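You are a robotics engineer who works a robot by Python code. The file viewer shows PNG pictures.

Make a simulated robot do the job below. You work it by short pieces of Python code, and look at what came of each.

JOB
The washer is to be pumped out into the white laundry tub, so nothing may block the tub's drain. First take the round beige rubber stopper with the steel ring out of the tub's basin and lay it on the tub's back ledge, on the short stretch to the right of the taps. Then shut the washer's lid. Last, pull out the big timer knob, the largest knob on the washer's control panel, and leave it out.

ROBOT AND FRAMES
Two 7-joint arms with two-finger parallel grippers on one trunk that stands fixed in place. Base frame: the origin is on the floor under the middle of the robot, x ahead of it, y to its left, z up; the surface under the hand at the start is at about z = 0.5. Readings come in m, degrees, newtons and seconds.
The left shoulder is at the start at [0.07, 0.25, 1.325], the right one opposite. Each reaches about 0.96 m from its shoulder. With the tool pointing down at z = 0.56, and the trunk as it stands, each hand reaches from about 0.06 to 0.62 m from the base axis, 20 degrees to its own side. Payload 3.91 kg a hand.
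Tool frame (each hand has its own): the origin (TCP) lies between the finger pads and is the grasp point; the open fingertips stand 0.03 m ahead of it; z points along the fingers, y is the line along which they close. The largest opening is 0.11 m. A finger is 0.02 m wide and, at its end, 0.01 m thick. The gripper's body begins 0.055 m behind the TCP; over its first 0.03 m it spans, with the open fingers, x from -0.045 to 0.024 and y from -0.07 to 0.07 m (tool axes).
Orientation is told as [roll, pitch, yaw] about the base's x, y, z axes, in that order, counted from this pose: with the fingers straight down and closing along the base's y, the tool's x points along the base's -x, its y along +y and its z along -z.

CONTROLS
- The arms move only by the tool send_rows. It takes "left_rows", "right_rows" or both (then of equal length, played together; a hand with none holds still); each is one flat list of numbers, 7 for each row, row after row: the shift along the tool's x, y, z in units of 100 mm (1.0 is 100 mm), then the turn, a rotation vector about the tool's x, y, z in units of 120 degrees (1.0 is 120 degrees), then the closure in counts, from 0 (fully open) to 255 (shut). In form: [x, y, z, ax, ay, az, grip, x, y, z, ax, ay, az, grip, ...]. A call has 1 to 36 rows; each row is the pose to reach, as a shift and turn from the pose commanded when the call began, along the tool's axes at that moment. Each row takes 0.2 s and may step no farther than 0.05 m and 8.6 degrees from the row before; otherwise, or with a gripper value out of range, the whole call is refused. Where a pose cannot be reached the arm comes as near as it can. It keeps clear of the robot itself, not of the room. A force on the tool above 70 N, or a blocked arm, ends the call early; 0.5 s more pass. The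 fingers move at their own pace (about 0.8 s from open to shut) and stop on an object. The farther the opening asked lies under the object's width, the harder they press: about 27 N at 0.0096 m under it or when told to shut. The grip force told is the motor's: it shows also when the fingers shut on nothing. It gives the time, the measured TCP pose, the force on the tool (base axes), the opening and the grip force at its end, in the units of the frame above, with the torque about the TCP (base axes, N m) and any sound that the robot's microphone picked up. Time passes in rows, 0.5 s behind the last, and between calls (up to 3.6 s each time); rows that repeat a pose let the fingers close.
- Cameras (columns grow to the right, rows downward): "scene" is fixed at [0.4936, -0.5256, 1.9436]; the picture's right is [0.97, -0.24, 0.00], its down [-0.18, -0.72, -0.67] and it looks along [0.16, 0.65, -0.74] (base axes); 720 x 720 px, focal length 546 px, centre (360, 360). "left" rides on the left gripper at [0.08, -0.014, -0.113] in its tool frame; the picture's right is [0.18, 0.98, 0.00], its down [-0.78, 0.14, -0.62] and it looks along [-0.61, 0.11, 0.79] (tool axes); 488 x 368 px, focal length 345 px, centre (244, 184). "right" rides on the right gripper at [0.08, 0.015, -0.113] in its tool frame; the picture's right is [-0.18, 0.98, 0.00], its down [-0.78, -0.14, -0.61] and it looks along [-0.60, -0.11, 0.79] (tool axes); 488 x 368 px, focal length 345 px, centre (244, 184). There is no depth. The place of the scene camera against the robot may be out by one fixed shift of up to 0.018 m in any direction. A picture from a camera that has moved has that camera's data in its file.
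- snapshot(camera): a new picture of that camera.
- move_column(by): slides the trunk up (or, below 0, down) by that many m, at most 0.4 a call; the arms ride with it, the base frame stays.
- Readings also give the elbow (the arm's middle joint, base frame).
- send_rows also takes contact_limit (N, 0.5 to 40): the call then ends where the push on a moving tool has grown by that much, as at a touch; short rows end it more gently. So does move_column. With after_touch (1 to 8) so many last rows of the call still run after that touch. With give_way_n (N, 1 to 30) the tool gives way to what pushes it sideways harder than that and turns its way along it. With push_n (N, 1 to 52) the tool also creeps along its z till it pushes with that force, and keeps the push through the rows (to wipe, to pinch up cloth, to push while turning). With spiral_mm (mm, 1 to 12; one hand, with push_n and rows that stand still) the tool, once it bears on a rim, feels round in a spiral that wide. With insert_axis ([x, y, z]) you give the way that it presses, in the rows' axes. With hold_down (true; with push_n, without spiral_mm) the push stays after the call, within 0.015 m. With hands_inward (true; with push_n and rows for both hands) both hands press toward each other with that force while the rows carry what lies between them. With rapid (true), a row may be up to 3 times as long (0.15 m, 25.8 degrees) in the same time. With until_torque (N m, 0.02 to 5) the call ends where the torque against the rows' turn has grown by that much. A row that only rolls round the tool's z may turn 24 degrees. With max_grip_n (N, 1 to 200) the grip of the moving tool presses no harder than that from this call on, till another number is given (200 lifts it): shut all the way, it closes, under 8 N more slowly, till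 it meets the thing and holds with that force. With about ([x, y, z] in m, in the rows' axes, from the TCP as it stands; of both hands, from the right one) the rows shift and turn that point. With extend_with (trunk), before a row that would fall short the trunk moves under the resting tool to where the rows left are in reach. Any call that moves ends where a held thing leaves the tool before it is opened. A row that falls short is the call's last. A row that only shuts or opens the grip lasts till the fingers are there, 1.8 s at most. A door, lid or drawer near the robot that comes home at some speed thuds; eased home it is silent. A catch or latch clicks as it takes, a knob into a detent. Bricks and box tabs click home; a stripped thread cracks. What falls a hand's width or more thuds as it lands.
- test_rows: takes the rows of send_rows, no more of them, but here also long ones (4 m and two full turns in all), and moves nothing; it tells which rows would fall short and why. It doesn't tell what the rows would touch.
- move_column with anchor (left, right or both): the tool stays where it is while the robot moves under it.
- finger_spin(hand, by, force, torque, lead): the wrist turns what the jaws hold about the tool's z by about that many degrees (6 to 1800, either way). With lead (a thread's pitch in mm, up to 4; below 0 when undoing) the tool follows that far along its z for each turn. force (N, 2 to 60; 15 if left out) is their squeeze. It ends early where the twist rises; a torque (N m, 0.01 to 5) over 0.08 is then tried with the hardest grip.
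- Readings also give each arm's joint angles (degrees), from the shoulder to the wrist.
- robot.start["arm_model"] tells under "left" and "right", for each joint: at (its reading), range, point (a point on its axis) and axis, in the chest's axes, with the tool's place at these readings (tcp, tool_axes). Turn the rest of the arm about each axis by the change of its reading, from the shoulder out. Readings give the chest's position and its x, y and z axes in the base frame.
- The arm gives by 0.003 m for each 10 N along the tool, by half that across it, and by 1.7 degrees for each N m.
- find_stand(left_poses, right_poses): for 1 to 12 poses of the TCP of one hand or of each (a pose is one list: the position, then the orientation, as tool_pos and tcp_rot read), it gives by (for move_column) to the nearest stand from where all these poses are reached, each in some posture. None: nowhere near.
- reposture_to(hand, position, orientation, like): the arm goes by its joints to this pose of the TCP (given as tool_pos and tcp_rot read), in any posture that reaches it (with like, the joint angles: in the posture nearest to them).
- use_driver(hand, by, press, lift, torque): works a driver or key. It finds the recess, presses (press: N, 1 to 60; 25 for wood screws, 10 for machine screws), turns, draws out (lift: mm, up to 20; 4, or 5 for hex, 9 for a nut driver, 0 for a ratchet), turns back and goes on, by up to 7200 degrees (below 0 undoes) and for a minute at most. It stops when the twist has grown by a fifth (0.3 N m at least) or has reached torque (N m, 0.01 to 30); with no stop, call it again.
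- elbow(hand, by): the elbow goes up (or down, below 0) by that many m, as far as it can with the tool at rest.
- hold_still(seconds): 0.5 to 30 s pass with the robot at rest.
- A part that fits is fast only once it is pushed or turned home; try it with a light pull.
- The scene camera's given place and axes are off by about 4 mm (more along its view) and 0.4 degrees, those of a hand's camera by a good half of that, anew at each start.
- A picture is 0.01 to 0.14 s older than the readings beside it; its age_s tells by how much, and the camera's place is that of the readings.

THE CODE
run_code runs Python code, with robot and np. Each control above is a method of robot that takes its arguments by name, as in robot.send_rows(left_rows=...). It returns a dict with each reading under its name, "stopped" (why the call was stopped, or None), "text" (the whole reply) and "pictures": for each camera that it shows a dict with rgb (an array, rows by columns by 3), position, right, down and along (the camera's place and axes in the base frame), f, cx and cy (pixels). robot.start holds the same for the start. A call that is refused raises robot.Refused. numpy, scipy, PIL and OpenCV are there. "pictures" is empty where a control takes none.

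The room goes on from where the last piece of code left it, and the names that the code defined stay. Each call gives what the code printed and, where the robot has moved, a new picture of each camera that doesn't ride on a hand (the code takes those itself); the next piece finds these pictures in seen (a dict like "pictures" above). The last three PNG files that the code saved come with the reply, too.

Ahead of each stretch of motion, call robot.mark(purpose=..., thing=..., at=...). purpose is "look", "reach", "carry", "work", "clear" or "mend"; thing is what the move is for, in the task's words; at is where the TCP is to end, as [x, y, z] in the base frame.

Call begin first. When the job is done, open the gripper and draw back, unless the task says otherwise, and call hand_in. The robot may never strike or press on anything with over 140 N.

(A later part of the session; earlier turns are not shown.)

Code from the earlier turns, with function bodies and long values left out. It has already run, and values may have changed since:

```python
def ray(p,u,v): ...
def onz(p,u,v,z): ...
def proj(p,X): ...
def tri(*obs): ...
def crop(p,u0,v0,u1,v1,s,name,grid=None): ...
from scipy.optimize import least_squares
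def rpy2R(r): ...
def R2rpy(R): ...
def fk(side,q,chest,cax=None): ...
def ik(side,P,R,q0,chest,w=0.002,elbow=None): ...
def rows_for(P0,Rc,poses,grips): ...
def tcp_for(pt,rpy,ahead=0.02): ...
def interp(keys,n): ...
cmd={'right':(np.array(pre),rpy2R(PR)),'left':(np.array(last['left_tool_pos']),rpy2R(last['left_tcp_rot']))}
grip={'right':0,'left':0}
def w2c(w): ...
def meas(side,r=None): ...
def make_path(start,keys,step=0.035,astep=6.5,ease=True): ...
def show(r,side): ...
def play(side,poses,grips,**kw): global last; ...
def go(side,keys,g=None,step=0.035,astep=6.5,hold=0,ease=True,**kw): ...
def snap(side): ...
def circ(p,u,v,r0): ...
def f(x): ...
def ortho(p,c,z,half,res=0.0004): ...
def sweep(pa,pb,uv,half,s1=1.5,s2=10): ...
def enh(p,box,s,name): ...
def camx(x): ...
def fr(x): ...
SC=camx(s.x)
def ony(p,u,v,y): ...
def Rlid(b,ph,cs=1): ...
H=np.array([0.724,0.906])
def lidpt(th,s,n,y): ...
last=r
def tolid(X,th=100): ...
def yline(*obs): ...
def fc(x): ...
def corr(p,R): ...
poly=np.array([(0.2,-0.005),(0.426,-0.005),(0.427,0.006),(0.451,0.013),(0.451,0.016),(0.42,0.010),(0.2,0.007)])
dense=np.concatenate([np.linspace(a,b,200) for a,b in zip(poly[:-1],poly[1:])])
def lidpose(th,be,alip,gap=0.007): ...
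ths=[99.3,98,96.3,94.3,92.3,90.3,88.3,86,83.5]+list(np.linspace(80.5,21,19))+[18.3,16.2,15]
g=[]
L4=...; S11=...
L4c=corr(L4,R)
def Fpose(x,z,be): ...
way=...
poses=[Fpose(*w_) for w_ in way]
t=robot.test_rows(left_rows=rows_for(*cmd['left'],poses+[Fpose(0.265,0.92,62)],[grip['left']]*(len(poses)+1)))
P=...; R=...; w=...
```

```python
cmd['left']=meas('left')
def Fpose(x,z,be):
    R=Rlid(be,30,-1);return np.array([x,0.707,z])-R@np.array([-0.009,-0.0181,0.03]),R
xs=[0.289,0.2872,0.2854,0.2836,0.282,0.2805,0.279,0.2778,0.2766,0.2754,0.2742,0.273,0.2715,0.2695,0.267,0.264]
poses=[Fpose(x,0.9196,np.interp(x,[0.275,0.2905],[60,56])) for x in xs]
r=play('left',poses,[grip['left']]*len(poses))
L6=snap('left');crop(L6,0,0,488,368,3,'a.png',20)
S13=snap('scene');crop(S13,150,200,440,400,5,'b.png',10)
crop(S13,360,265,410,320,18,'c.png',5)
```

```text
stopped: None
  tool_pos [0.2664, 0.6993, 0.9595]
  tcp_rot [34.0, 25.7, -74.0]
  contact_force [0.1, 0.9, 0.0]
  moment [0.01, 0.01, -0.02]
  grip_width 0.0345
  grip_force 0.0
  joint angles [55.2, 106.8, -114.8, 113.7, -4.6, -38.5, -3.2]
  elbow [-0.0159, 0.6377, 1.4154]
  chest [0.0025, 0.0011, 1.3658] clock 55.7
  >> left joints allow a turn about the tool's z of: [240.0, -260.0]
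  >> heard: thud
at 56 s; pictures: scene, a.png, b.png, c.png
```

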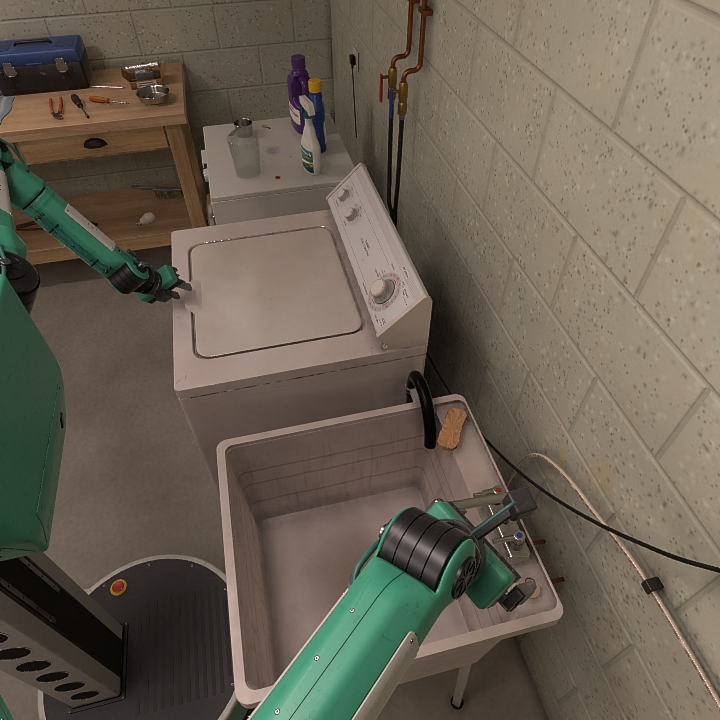

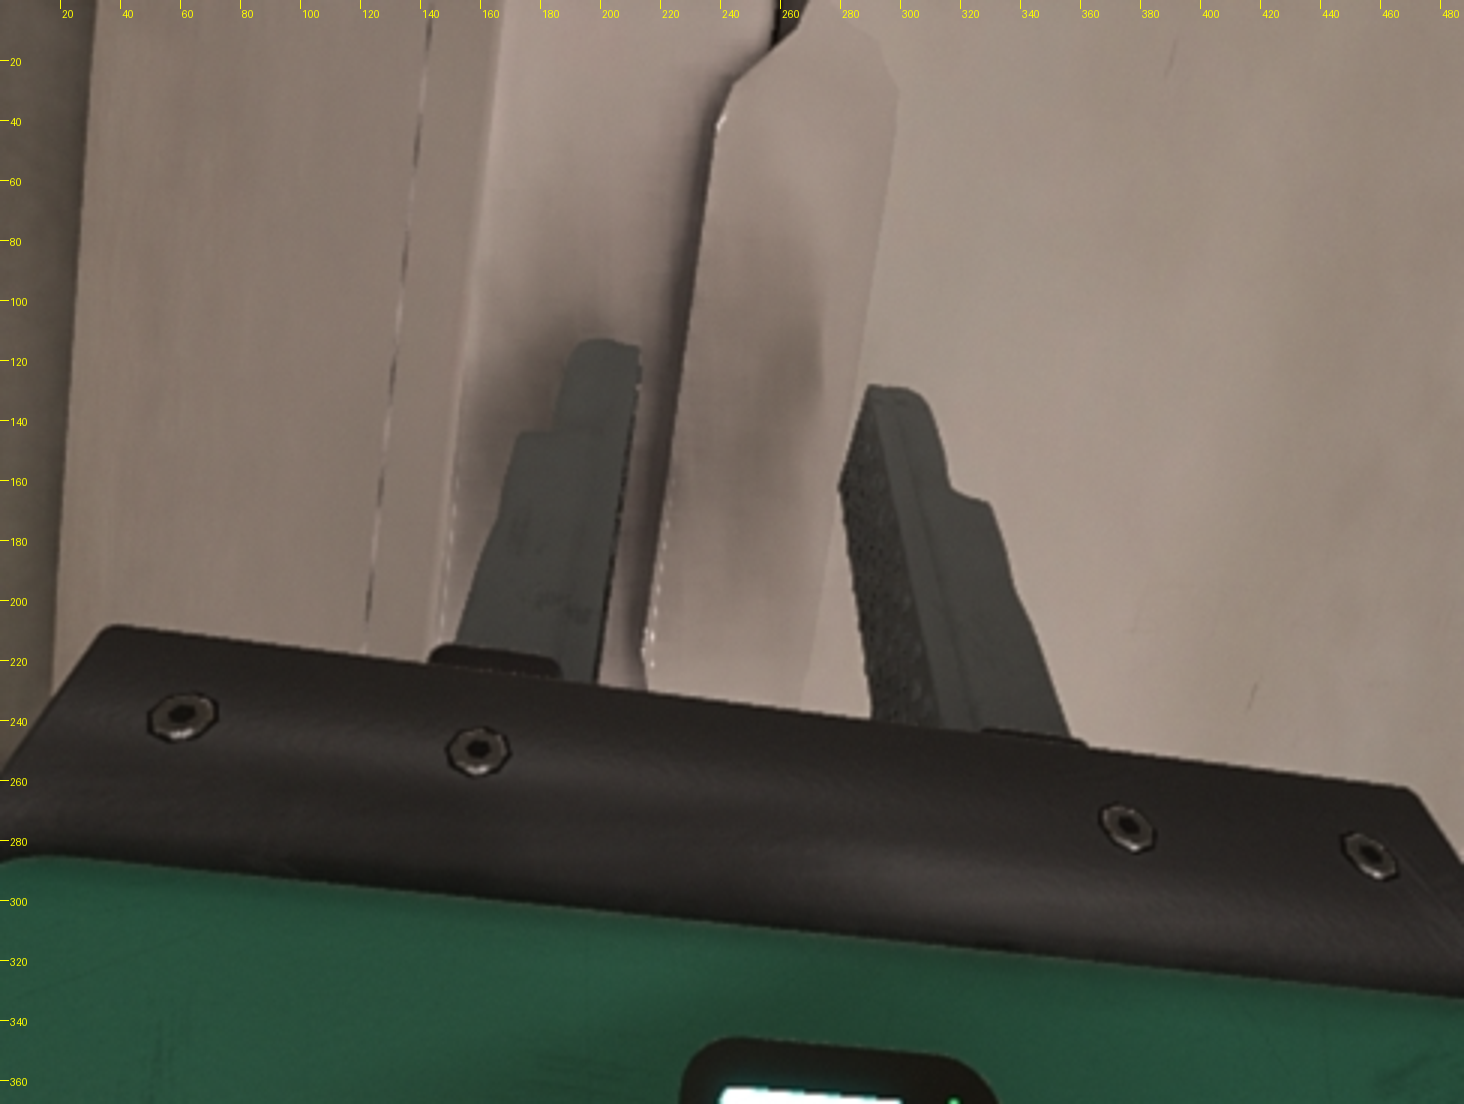

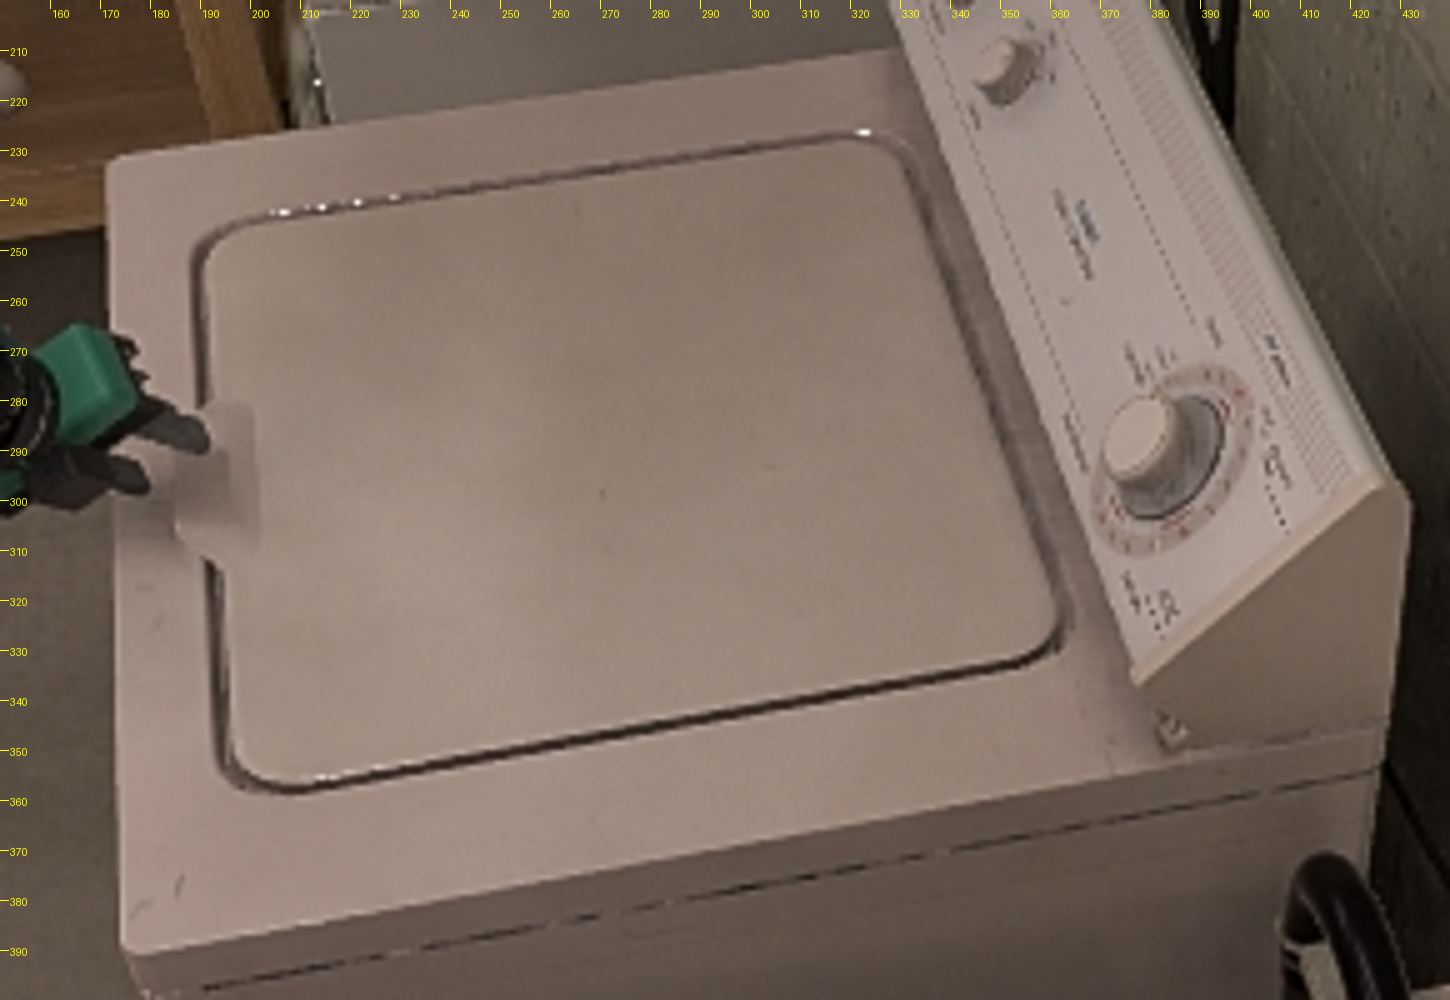

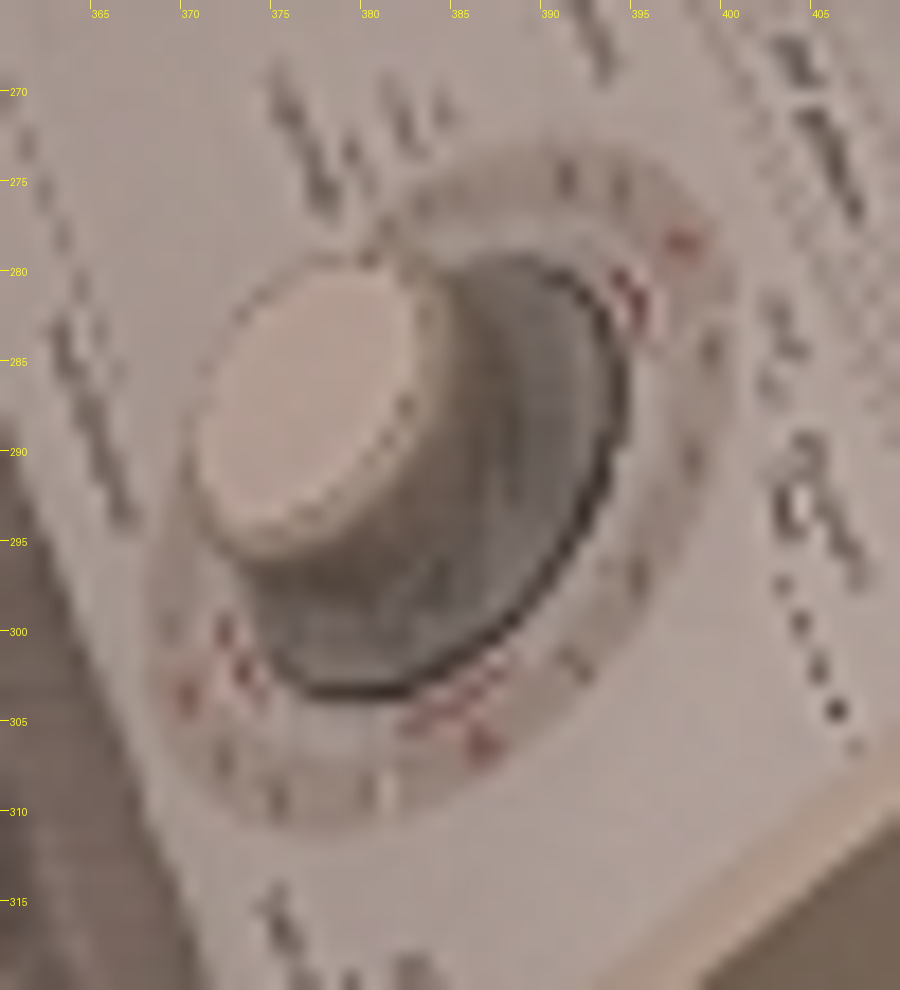

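```python
a=yline((SC,375.5,237.5),(L4c,452,120));b=yline((SC,354.5,257),(L4c,403,120));c=yline((SC,350,260),(L4c,393,120))
print(a,b,c,np.degrees(np.arctan2(a[2]-b[2],a[0]-b[0])))
print(tri((SC,367.3,244.3),(L4c,421.5,174)),tri((SC,363.3,260),(L4c,400,196.5)))
ang=np.radians(43.2);nrm=np.array([-np.sin(ang),0,np.cos(ang)])
p0=tri((SC,367.3,244.3),(L4c,421.5,174))[0]
def onplane(p,u,v,p0,n):
    o,d=ray(p,u,v);return o+d*((p0-o)@n)/(d@n)
KC=onplane(SC,384.5,292,p0,nrm);print('dial',KC)
for hh in (0.02,0.025,0.03,0.035): print(hh,proj(SC,KC+hh*nrm))
print('knob dia',np.linalg.norm(onplane(SC,382.5,279.5,KC+0.025*nrm,nrm)-onplane(SC,372.5,295.5,KC+0.025*nrm,nrm)))
```

```text
[0.8305 0.     1.0321] [0.77   0.     0.9736] [0.7575 0.     0.9622] 44.00041210501882
(array([0.8083, 0.7023, 1.0098]), [0.0004, 0.0004]) (array([0.7863, 0.6612, 0.9898]), [0.0006, 0.0006])
dial [0.8024 0.5    1.0042]
0.02 [379.5572 288.5852]
0.025 [378.3107 287.7193]
0.03 [377.0584 286.8494]
0.035 [375.8003 285.9754]
knob dia 0.048303266558082404
at 56 s; pictures: none, as the robot has not moved
```

```python
cmd['left']=meas('left')
ang=np.radians(43.5);nrm=np.array([-np.sin(ang),0,np.cos(ang)])
RK=Rlid(46.5,0,-1)
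keys=[([0.285,0.692,1.02],Rlid(57,27,-1)),([0.50,0.585,1.105],Rlid(51,13,-1)),(KC+0.105*nrm,RK)]
poses=make_path(cmd['left'],keys)
t=robot.test_rows(left_rows=rows_for(*cmd['left'],poses+[(KC+0.038*nrm,RK)],[80]*(len(poses)+1)));print(t['text'])
if 'every row' in t['text']:
    robot.mark(purpose='reach',thing='timer knob',at=[float(x) for x in KC+0.039*nrm])
    r=play('left',poses,[grip['left']]*2+[w2c(0.072)]*(len(poses)-2))
    L7=snap('left');crop(L7,0,0,488,368,3,'a.png',20)
    S14=snap('scene');crop(S14,310,220,420,330,9,'b.png',10)
```

```text
every row is in reach
stopped: None
  tool_pos [0.7309, 0.5011, 1.0782]
  tcp_rot [43.1, 0.2, -89.7]
  contact_force [0.5, -0.1, -0.1]
  moment [-0.01, 0.0, 0.0]
  grip_width 0.0726
  grip_force 0.2
  joint angles [54.5, 62.0, -61.0, 83.5, 56.6, -44.8, -63.7]
  elbow [0.2421, 0.5916, 1.257]
  chest [0.0048, 0.001, 1.367] clock 59.7
  >> left joints allow a turn about the tool's z of: [110.0, -360.0]
at 60 s; pictures: scene, a.png, b.png
```

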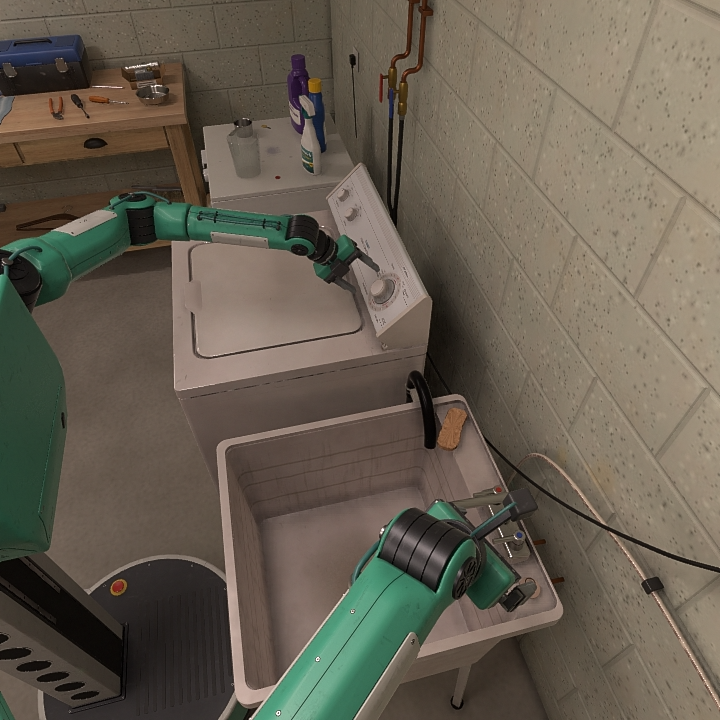

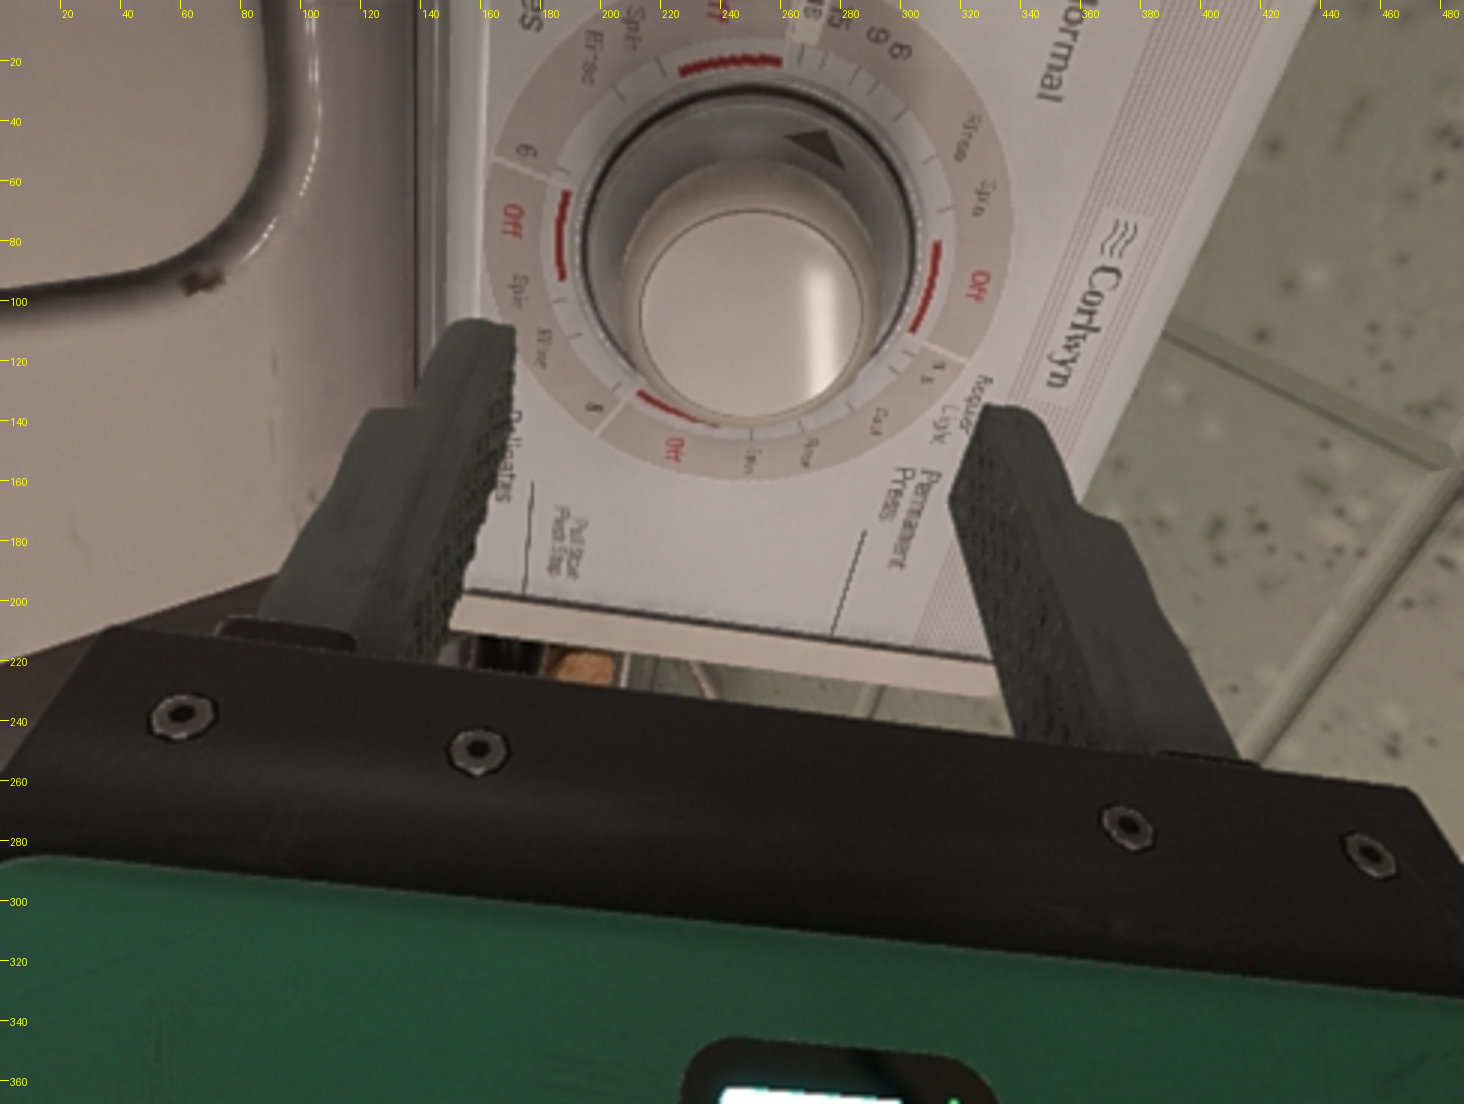

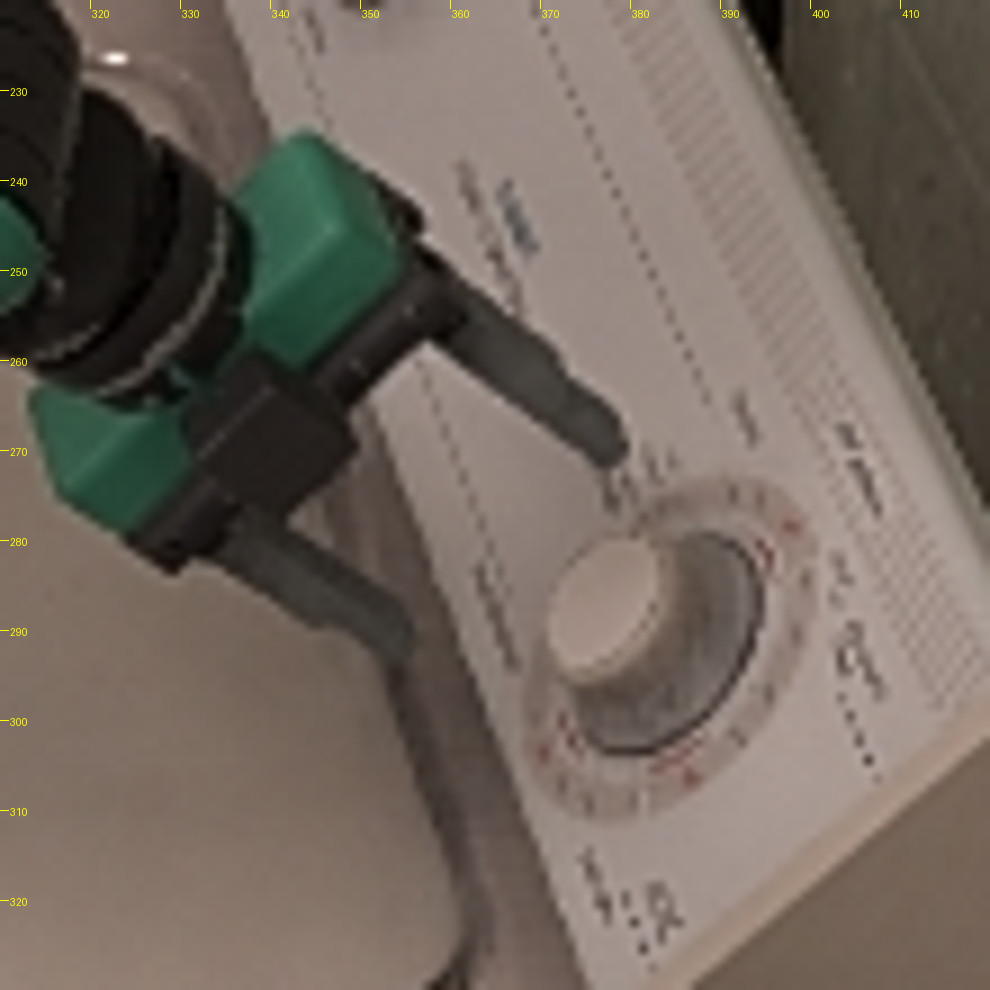

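```python
P,R=meas('left');L7c=corr(L7,R)
def tl(X): return R.T@(X-P)
pts=[]
for n,o in dict(top=((L7c,250.3,105.5),(SC,377,287)),off1=((L7c,327,95),(SC,397.9,278.4)),off2=((L7c,224.7,150),(SC,386.7,306.6)),off3=((L7c,171,73.5),(SC,370.4,303.7))).items():
    X,e=tri(*o);print(n,X,e,tl(X));pts.append(X)
n2=np.cross(pts[2]-pts[1],pts[3]-pts[1]);print(n2/np.linalg.norm(n2))
def fitc(p,uvs,p0):
    Q=np.array([tl(onplane(p,u,v,p0,nrm)) for u,v in uvs])
    s=least_squares(lambda x:np.linalg.norm(Q[:,:2]-x[:2],axis=1)-x[2],[0,0,0.02]);return s.x,np.abs(s.fun).max(),Q[:,2].mean()
pp=np.mean(pts[1:],0)
print('dial',fitc(L7c,[(161,78),(338,76),(250,160.3),(198,145),(324,121),(164,53),(316,17),(191,10)],pp))
for hh in (0.028,0.030,0.032): print('top',hh,fitc(L7c,[(213.3,104),(287.3,104),(251,70),(250,139),(224,80),(276,79)],pp+hh*nrm))
for hh in (0,0.003): print('skirt',hh,fitc(L7c,[(193.5,80),(305.5,83),(250,28),(210,42),(290,43),(207,118)],pp+hh*nrm))
for hh in (0.004,0.008): print('base',hh,fitc(L7c,[(207.5,88),(250,52),(291.5,86),(222,61),(278,61)],pp+hh*nrm))
print(proj(SC,P+R@[-0.009,0.0363,0.03]),proj(SC,P+R@[-0.009,-0.0363,0.03]))
```

```text
top [0.7814 0.4991 1.0264] [0.0, 0.0] [-0.0024  0.0015  0.0723]
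off1 [0.8374 0.5025 1.0405] [0.0002, 0.0002] [0.0007 0.052  0.1003]
off2 [0.7941 0.4494 1.    ] [0.0, 0.0] [-0.0523 -0.0074  0.1   ]
off3 [0.7644 0.4989 0.9724] [0.0002, 0.0002] [-0.0027 -0.0478  0.1001]
[ 0.6821  0.0015 -0.7313]
dial (array([-0.0033,  0.0015,  0.0557]), np.float64(0.00024346067668345323), np.float64(0.10022636034662225))
top 0.028 (array([-0.0031,  0.0016,  0.0212]), np.float64(9.753036150613598e-05), np.float64(0.07224511317066633))
top 0.03 (array([-0.0022,  0.0014,  0.021 ]), np.float64(9.646834330381132e-05), np.float64(0.07025166276361107))
top 0.032 (array([-0.0013,  0.0012,  0.0207]), np.float64(9.540632402558341e-05), np.float64(0.06825821235655584))
skirt 0 (array([-0.003 ,  0.0014,  0.0356]), np.float64(0.00044071586862291096), np.float64(0.100323770972132))
skirt 0.003 (array([-0.0018,  0.0012,  0.0351]), np.float64(0.00043446960525180683), np.float64(0.09733118096167825))
base 0.004 (array([-0.0063,  0.0022,  0.0268]), np.float64(0.00032211176724397314), np.float64(0.09629516496443444))
base 0.008 (array([-0.0047,  0.0018,  0.0263]), np.float64(0.0003159049941292291), np.float64(0.09230578624142297))
[376.8598 272.146 ] [356.239  290.7758]
at 60 s; pictures: none, as the robot has not moved
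```

```python
cmd['left']=meas('left');P,R=cmd['left']
T=P+R@[-0.003,0.0015,0.0575]
robot.mark(purpose='reach',thing='timer knob',at=[float(x) for x in T])
r=go('left',[(T,R)],step=0.008,contact_limit=4)
L8=snap('left');crop(L8,0,0,488,368,3,'a.png',20)
S15=snap('scene');crop(S15,330,240,420,330,11,'b.png',10)
P,R=meas('left');L8c=corr(L8,R);print(tl(pts[0]),tl(pp),proj(L8c,pts[0]))
```

```text
stopped: None
  tool_pos [0.7711, 0.499, 1.0374]
  tcp_rot [43.1, 0.2, -89.6]
  contact_force [0.0, -0.1, 0.3]
  moment [0.03, -0.02, -0.01]
  grip_width 0.0726
  grip_force 0.0
  joint angles [54.9, 54.5, -61.7, 72.2, 56.8, -41.3, -68.4]
  elbow [0.2799, 0.5668, 1.2299]
  chest [0.0052, 0.0009, 1.367] clock 62.6
  >> left joints allow a turn about the tool's z of: [110.0, -360.0]
[-0.      0.      0.0151] [-0.0157 -0.0026  0.0429] [250.6685 154.2561]
at 63 s; pictures: scene, a.png, b.png
```

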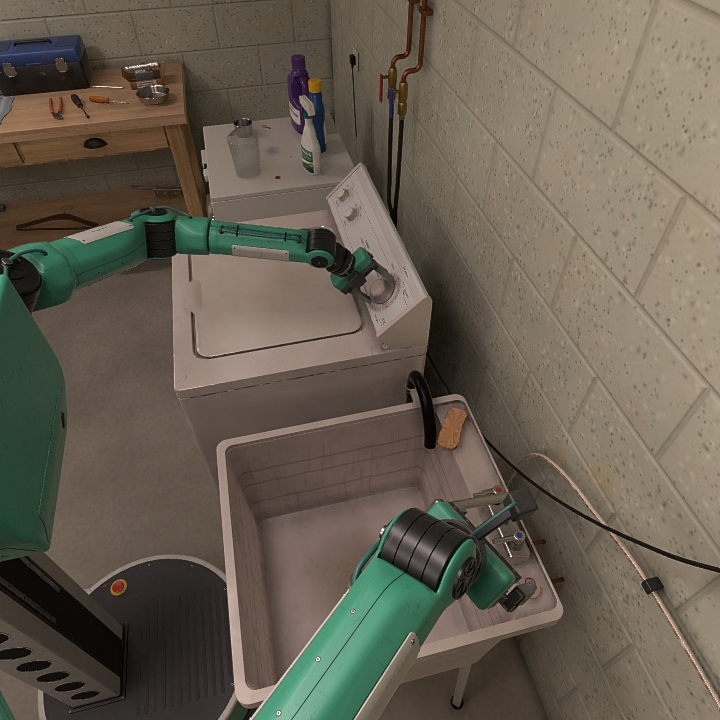

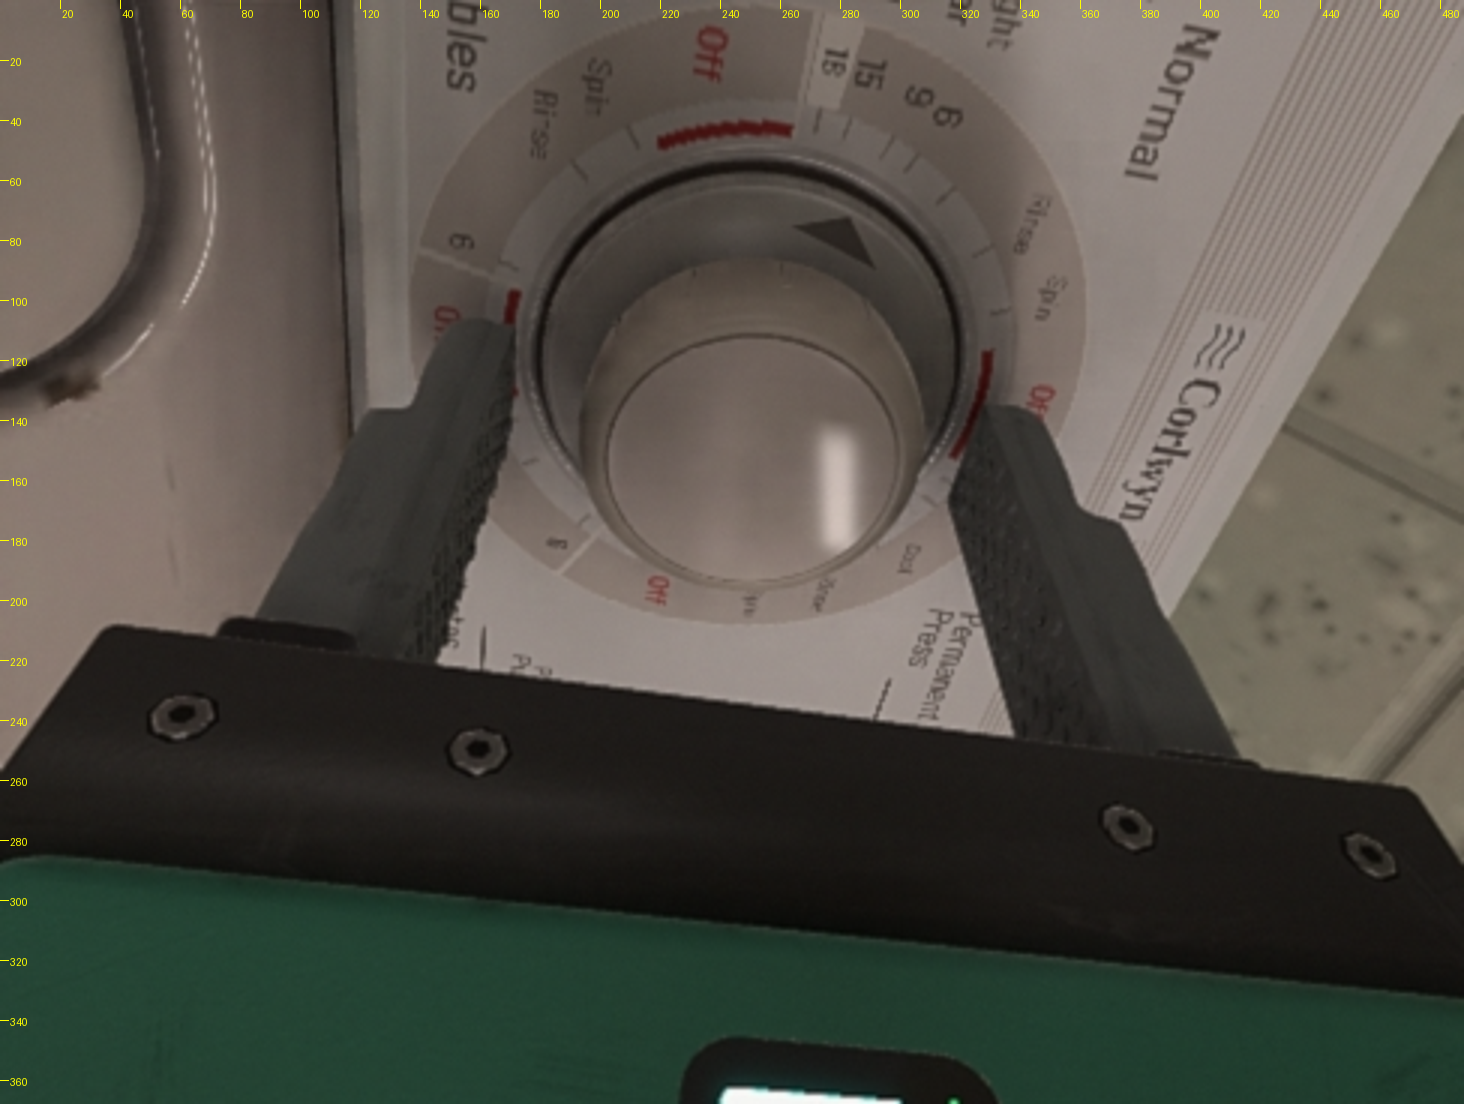

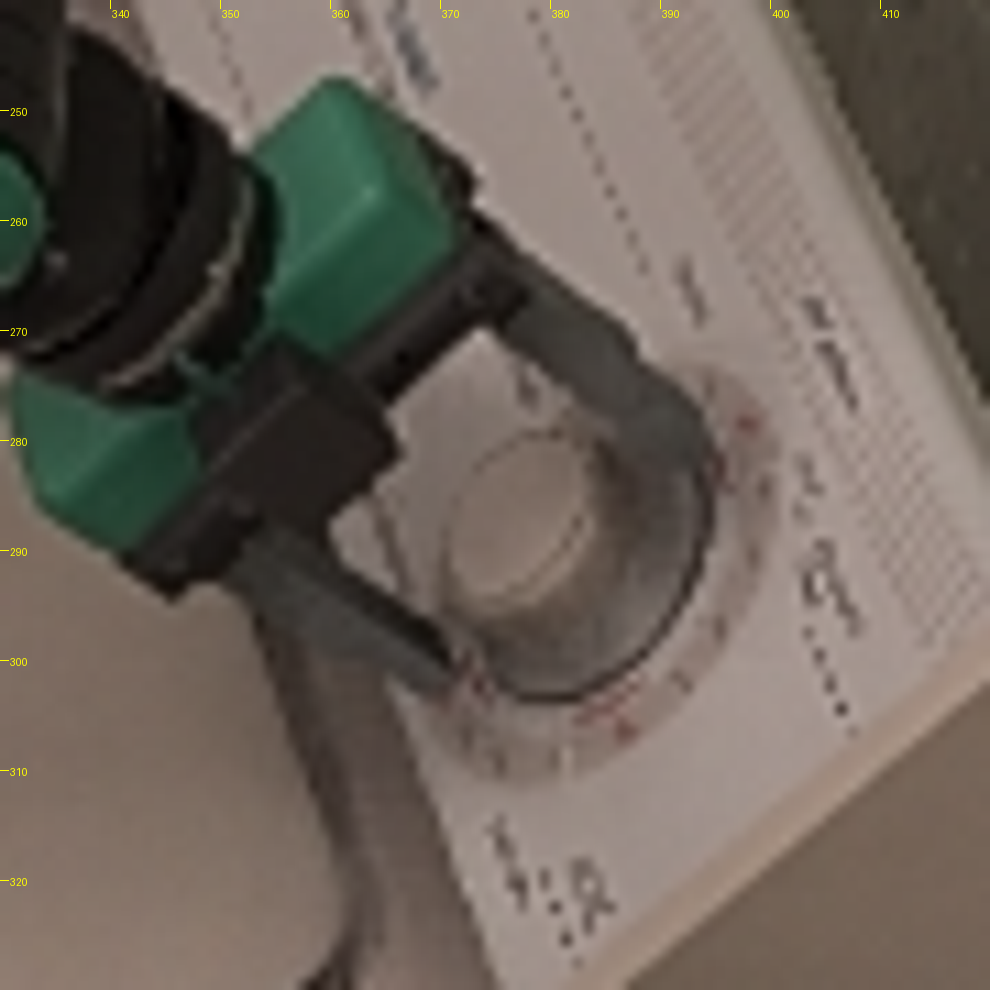

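```python
cmd['left']=meas('left');P,R=cmd['left']
robot.mark(purpose='work',thing='timer knob',at=[float(x) for x in P+0.01*nrm])
r=play('left',[(P,R)],[255],max_grip_n=200)
Pg=meas('left')[0];L9=snap('left')
if 0.043<last['left_grip_width']<0.058 and np.linalg.norm(last['left_contact_force'])<10:
    poses=[(P+nrm*d,R) for d in np.arange(0.001,0.0161,0.001)]
    r=play('left',poses,[255]*len(poses),contact_limit=24)
    print('moved',(meas('left')[0]-Pg)@nrm,'force',np.array(last['left_contact_force'])@nrm)
L10=snap('left');crop(L9,100,0,400,240,4,'c.png',20);crop(L10,100,0,400,240,4,'a.png',20)
S16=snap('scene');crop(S16,330,240,420,330,11,'b.png',10)
```

```text
stopped: None
  tool_pos [0.7725, 0.4985, 1.0372]
  tcp_rot [43.1, 0.2, -89.7]
  contact_force [2.6, 0.4, 1.0]
  moment [0.0, 0.01, 0.0]
  grip_width 0.051
  grip_force 26.9
  joint angles [54.9, 54.5, -61.7, 72.1, 57.0, -41.2, -68.7]
  elbow [0.2799, 0.5668, 1.2299]
  chest [0.0056, 0.0005, 1.3659] clock 63.6
  >> left joints allow a turn about the tool's z of: [110.0, -360.0]
(resynced)
stopped: stopped in row 8 (left hand): the force on the tool changed by as much as was asked; the commanded pose now lies on the row's line, as far along as the tool got
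  tool_pos [0.7684, 0.4982, 1.0409]
  tcp_rot [43.3, 0.3, -89.7]
  contact_force [3.3, 1.7, 0.7]
  moment [-0.02, -0.21, 0.02]
  grip_width 0.051
  grip_force 26.9
  joint angles [54.7, 55.2, -61.5, 73.3, 56.6, -41.4, -68.0]
  elbow [0.2705, 0.5689, 1.2344]
  chest [0.0056, 0.0006, 1.3659] clock 65.8
  >> left joints allow a turn about the tool's z of: [110.0, -360.0]
  >> heard: click
  >> stopped in row 8 (left hand): the force on the tool changed by as much as was asked; the commanded pose now lies on the row's line, as far along as the tool got
moved 0.005506138933089877 force -1.7638080400807867
at 66 s; pictures: scene, c.png, a.png, b.png
```

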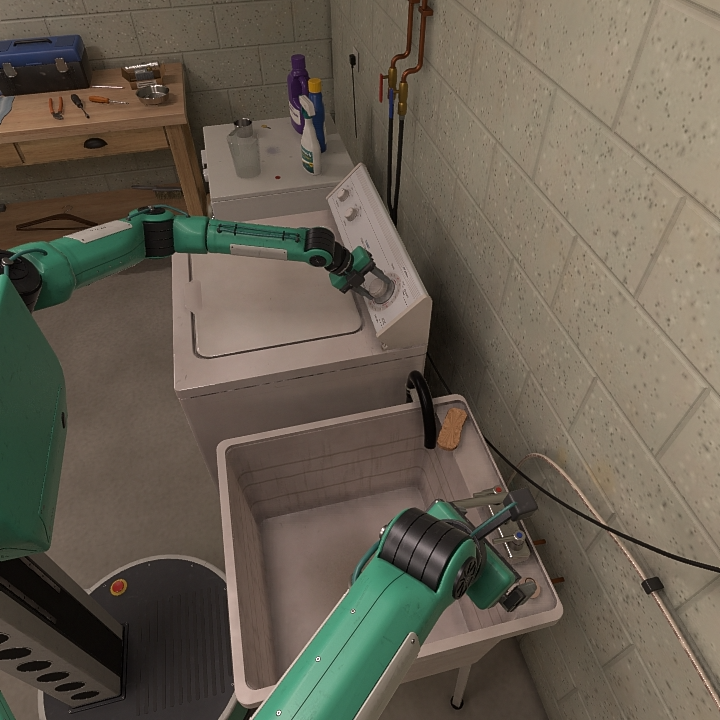

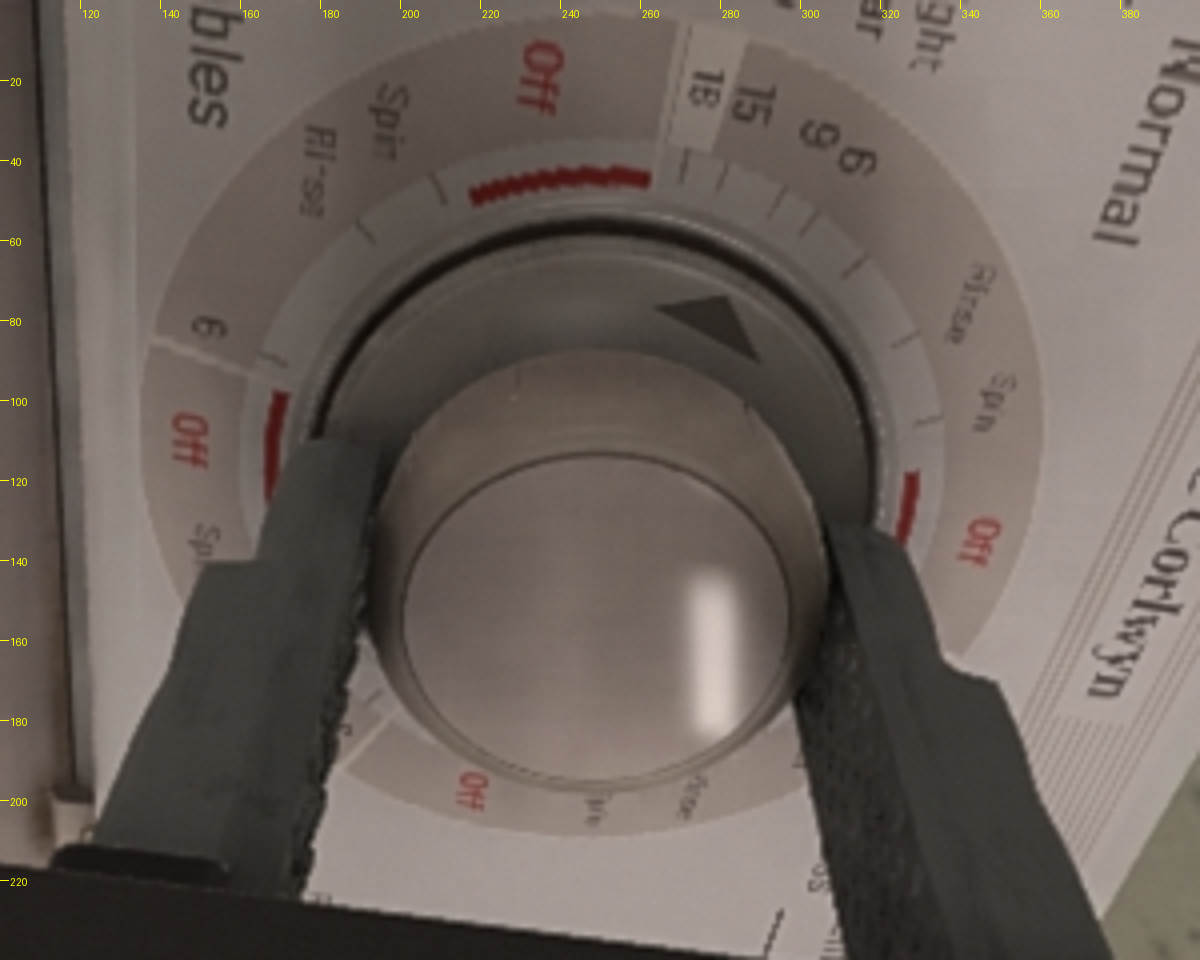

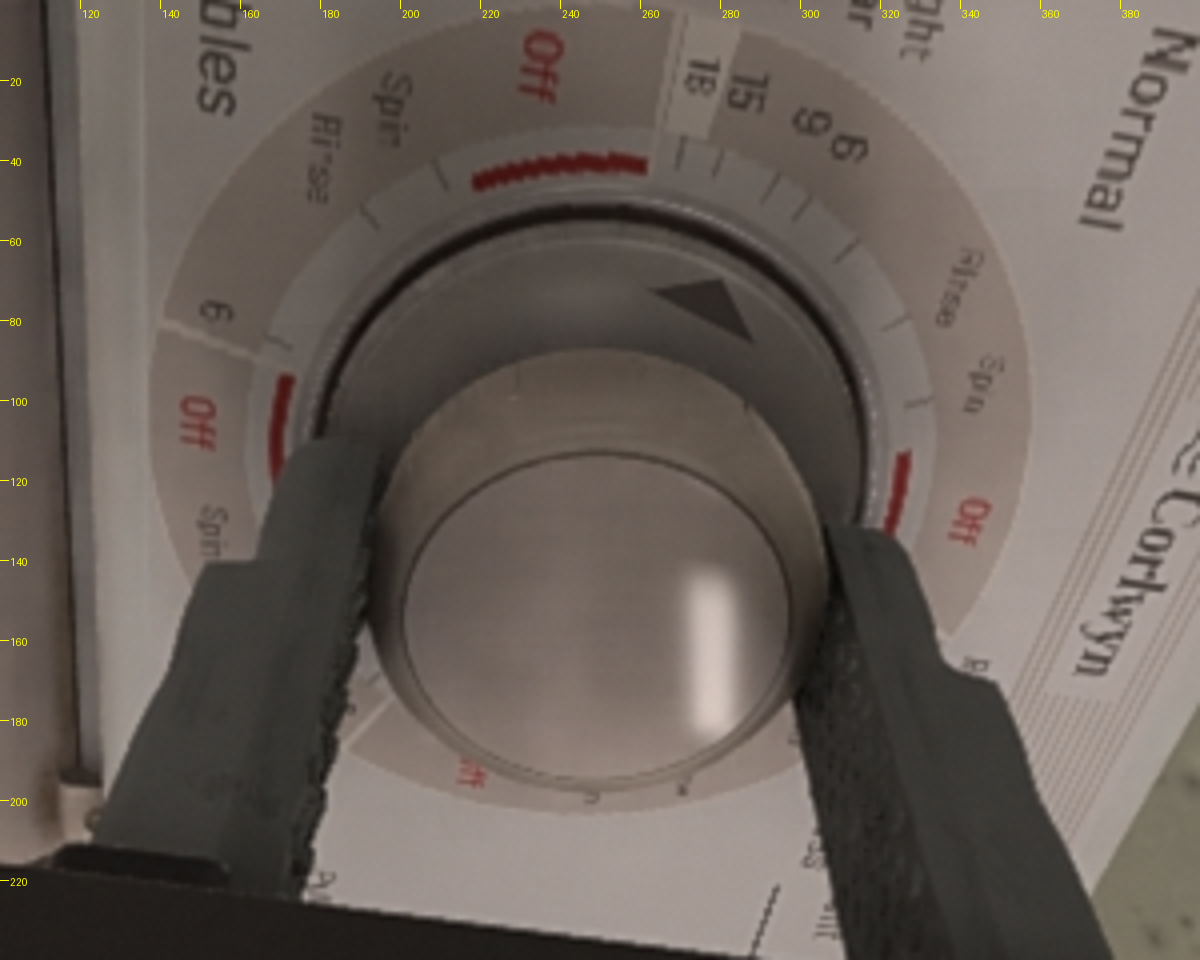

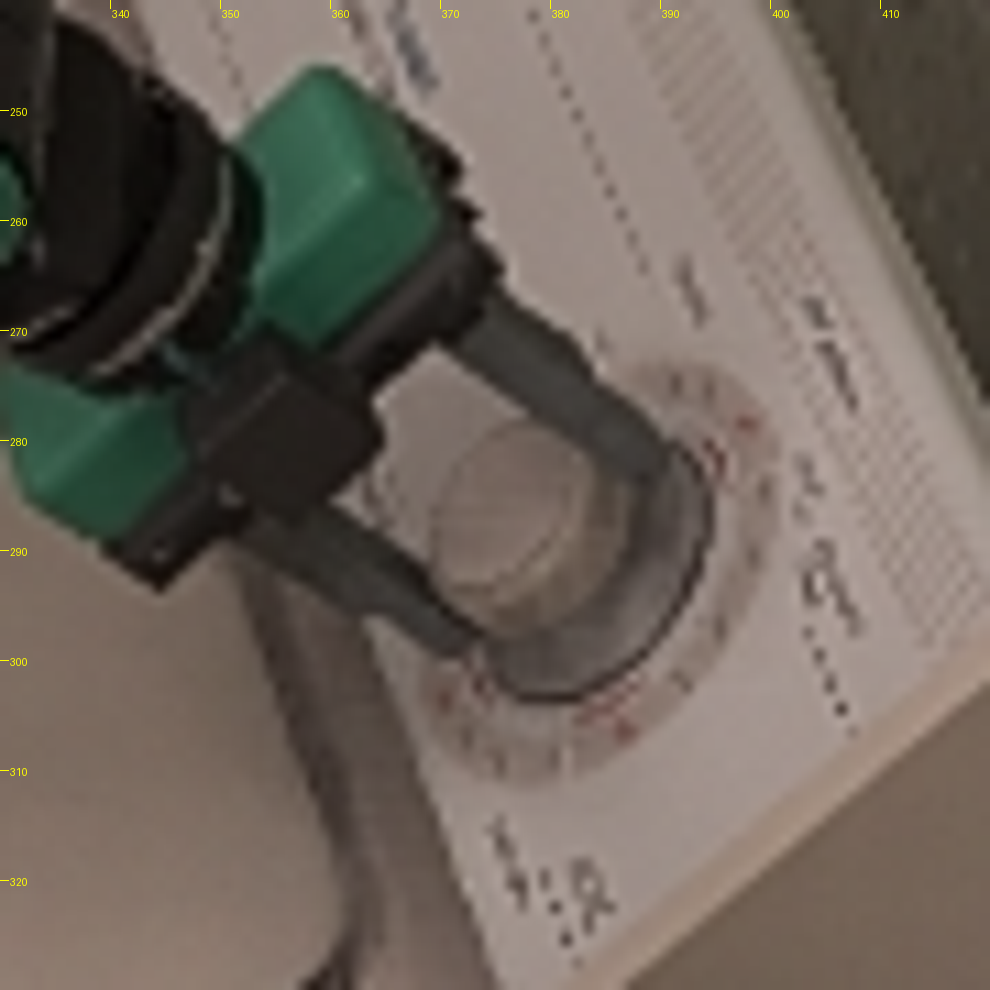

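```python
cmd['left']=meas('left');P,R=cmd['left']
poses=[(P+nrm*d,R) for d in (0.0008,0.0016,0.0024,0.003)]
r=play('left',poses,[255]*len(poses),contact_limit=18)
print('moved',(meas('left')[0]-Pg)@nrm,'force',np.array(last['left_contact_force'])@nrm)
L11=snap('left');crop(L11,100,0,400,240,4,'a.png',20)
```

```text
stopped: None
  tool_pos [0.7684, 0.4982, 1.0409]
  tcp_rot [43.3, 0.3, -89.7]
  contact_force [5.3, 1.6, -2.8]
  moment [0.02, -0.2, 0.04]
  grip_width 0.051
  grip_force 27.0
  joint angles [54.6, 55.4, -61.4, 73.6, 56.5, -41.5, -67.7]
  elbow [0.2705, 0.5689, 1.2344]
  chest [0.0084, 0.0008, 1.3651] clock 69.5
  >> left joints allow a turn about the tool's z of: [110.0, -360.0]
moved 0.005506138933089877 force -5.679327490011301
at 70 s; pictures: scene, a.png
```

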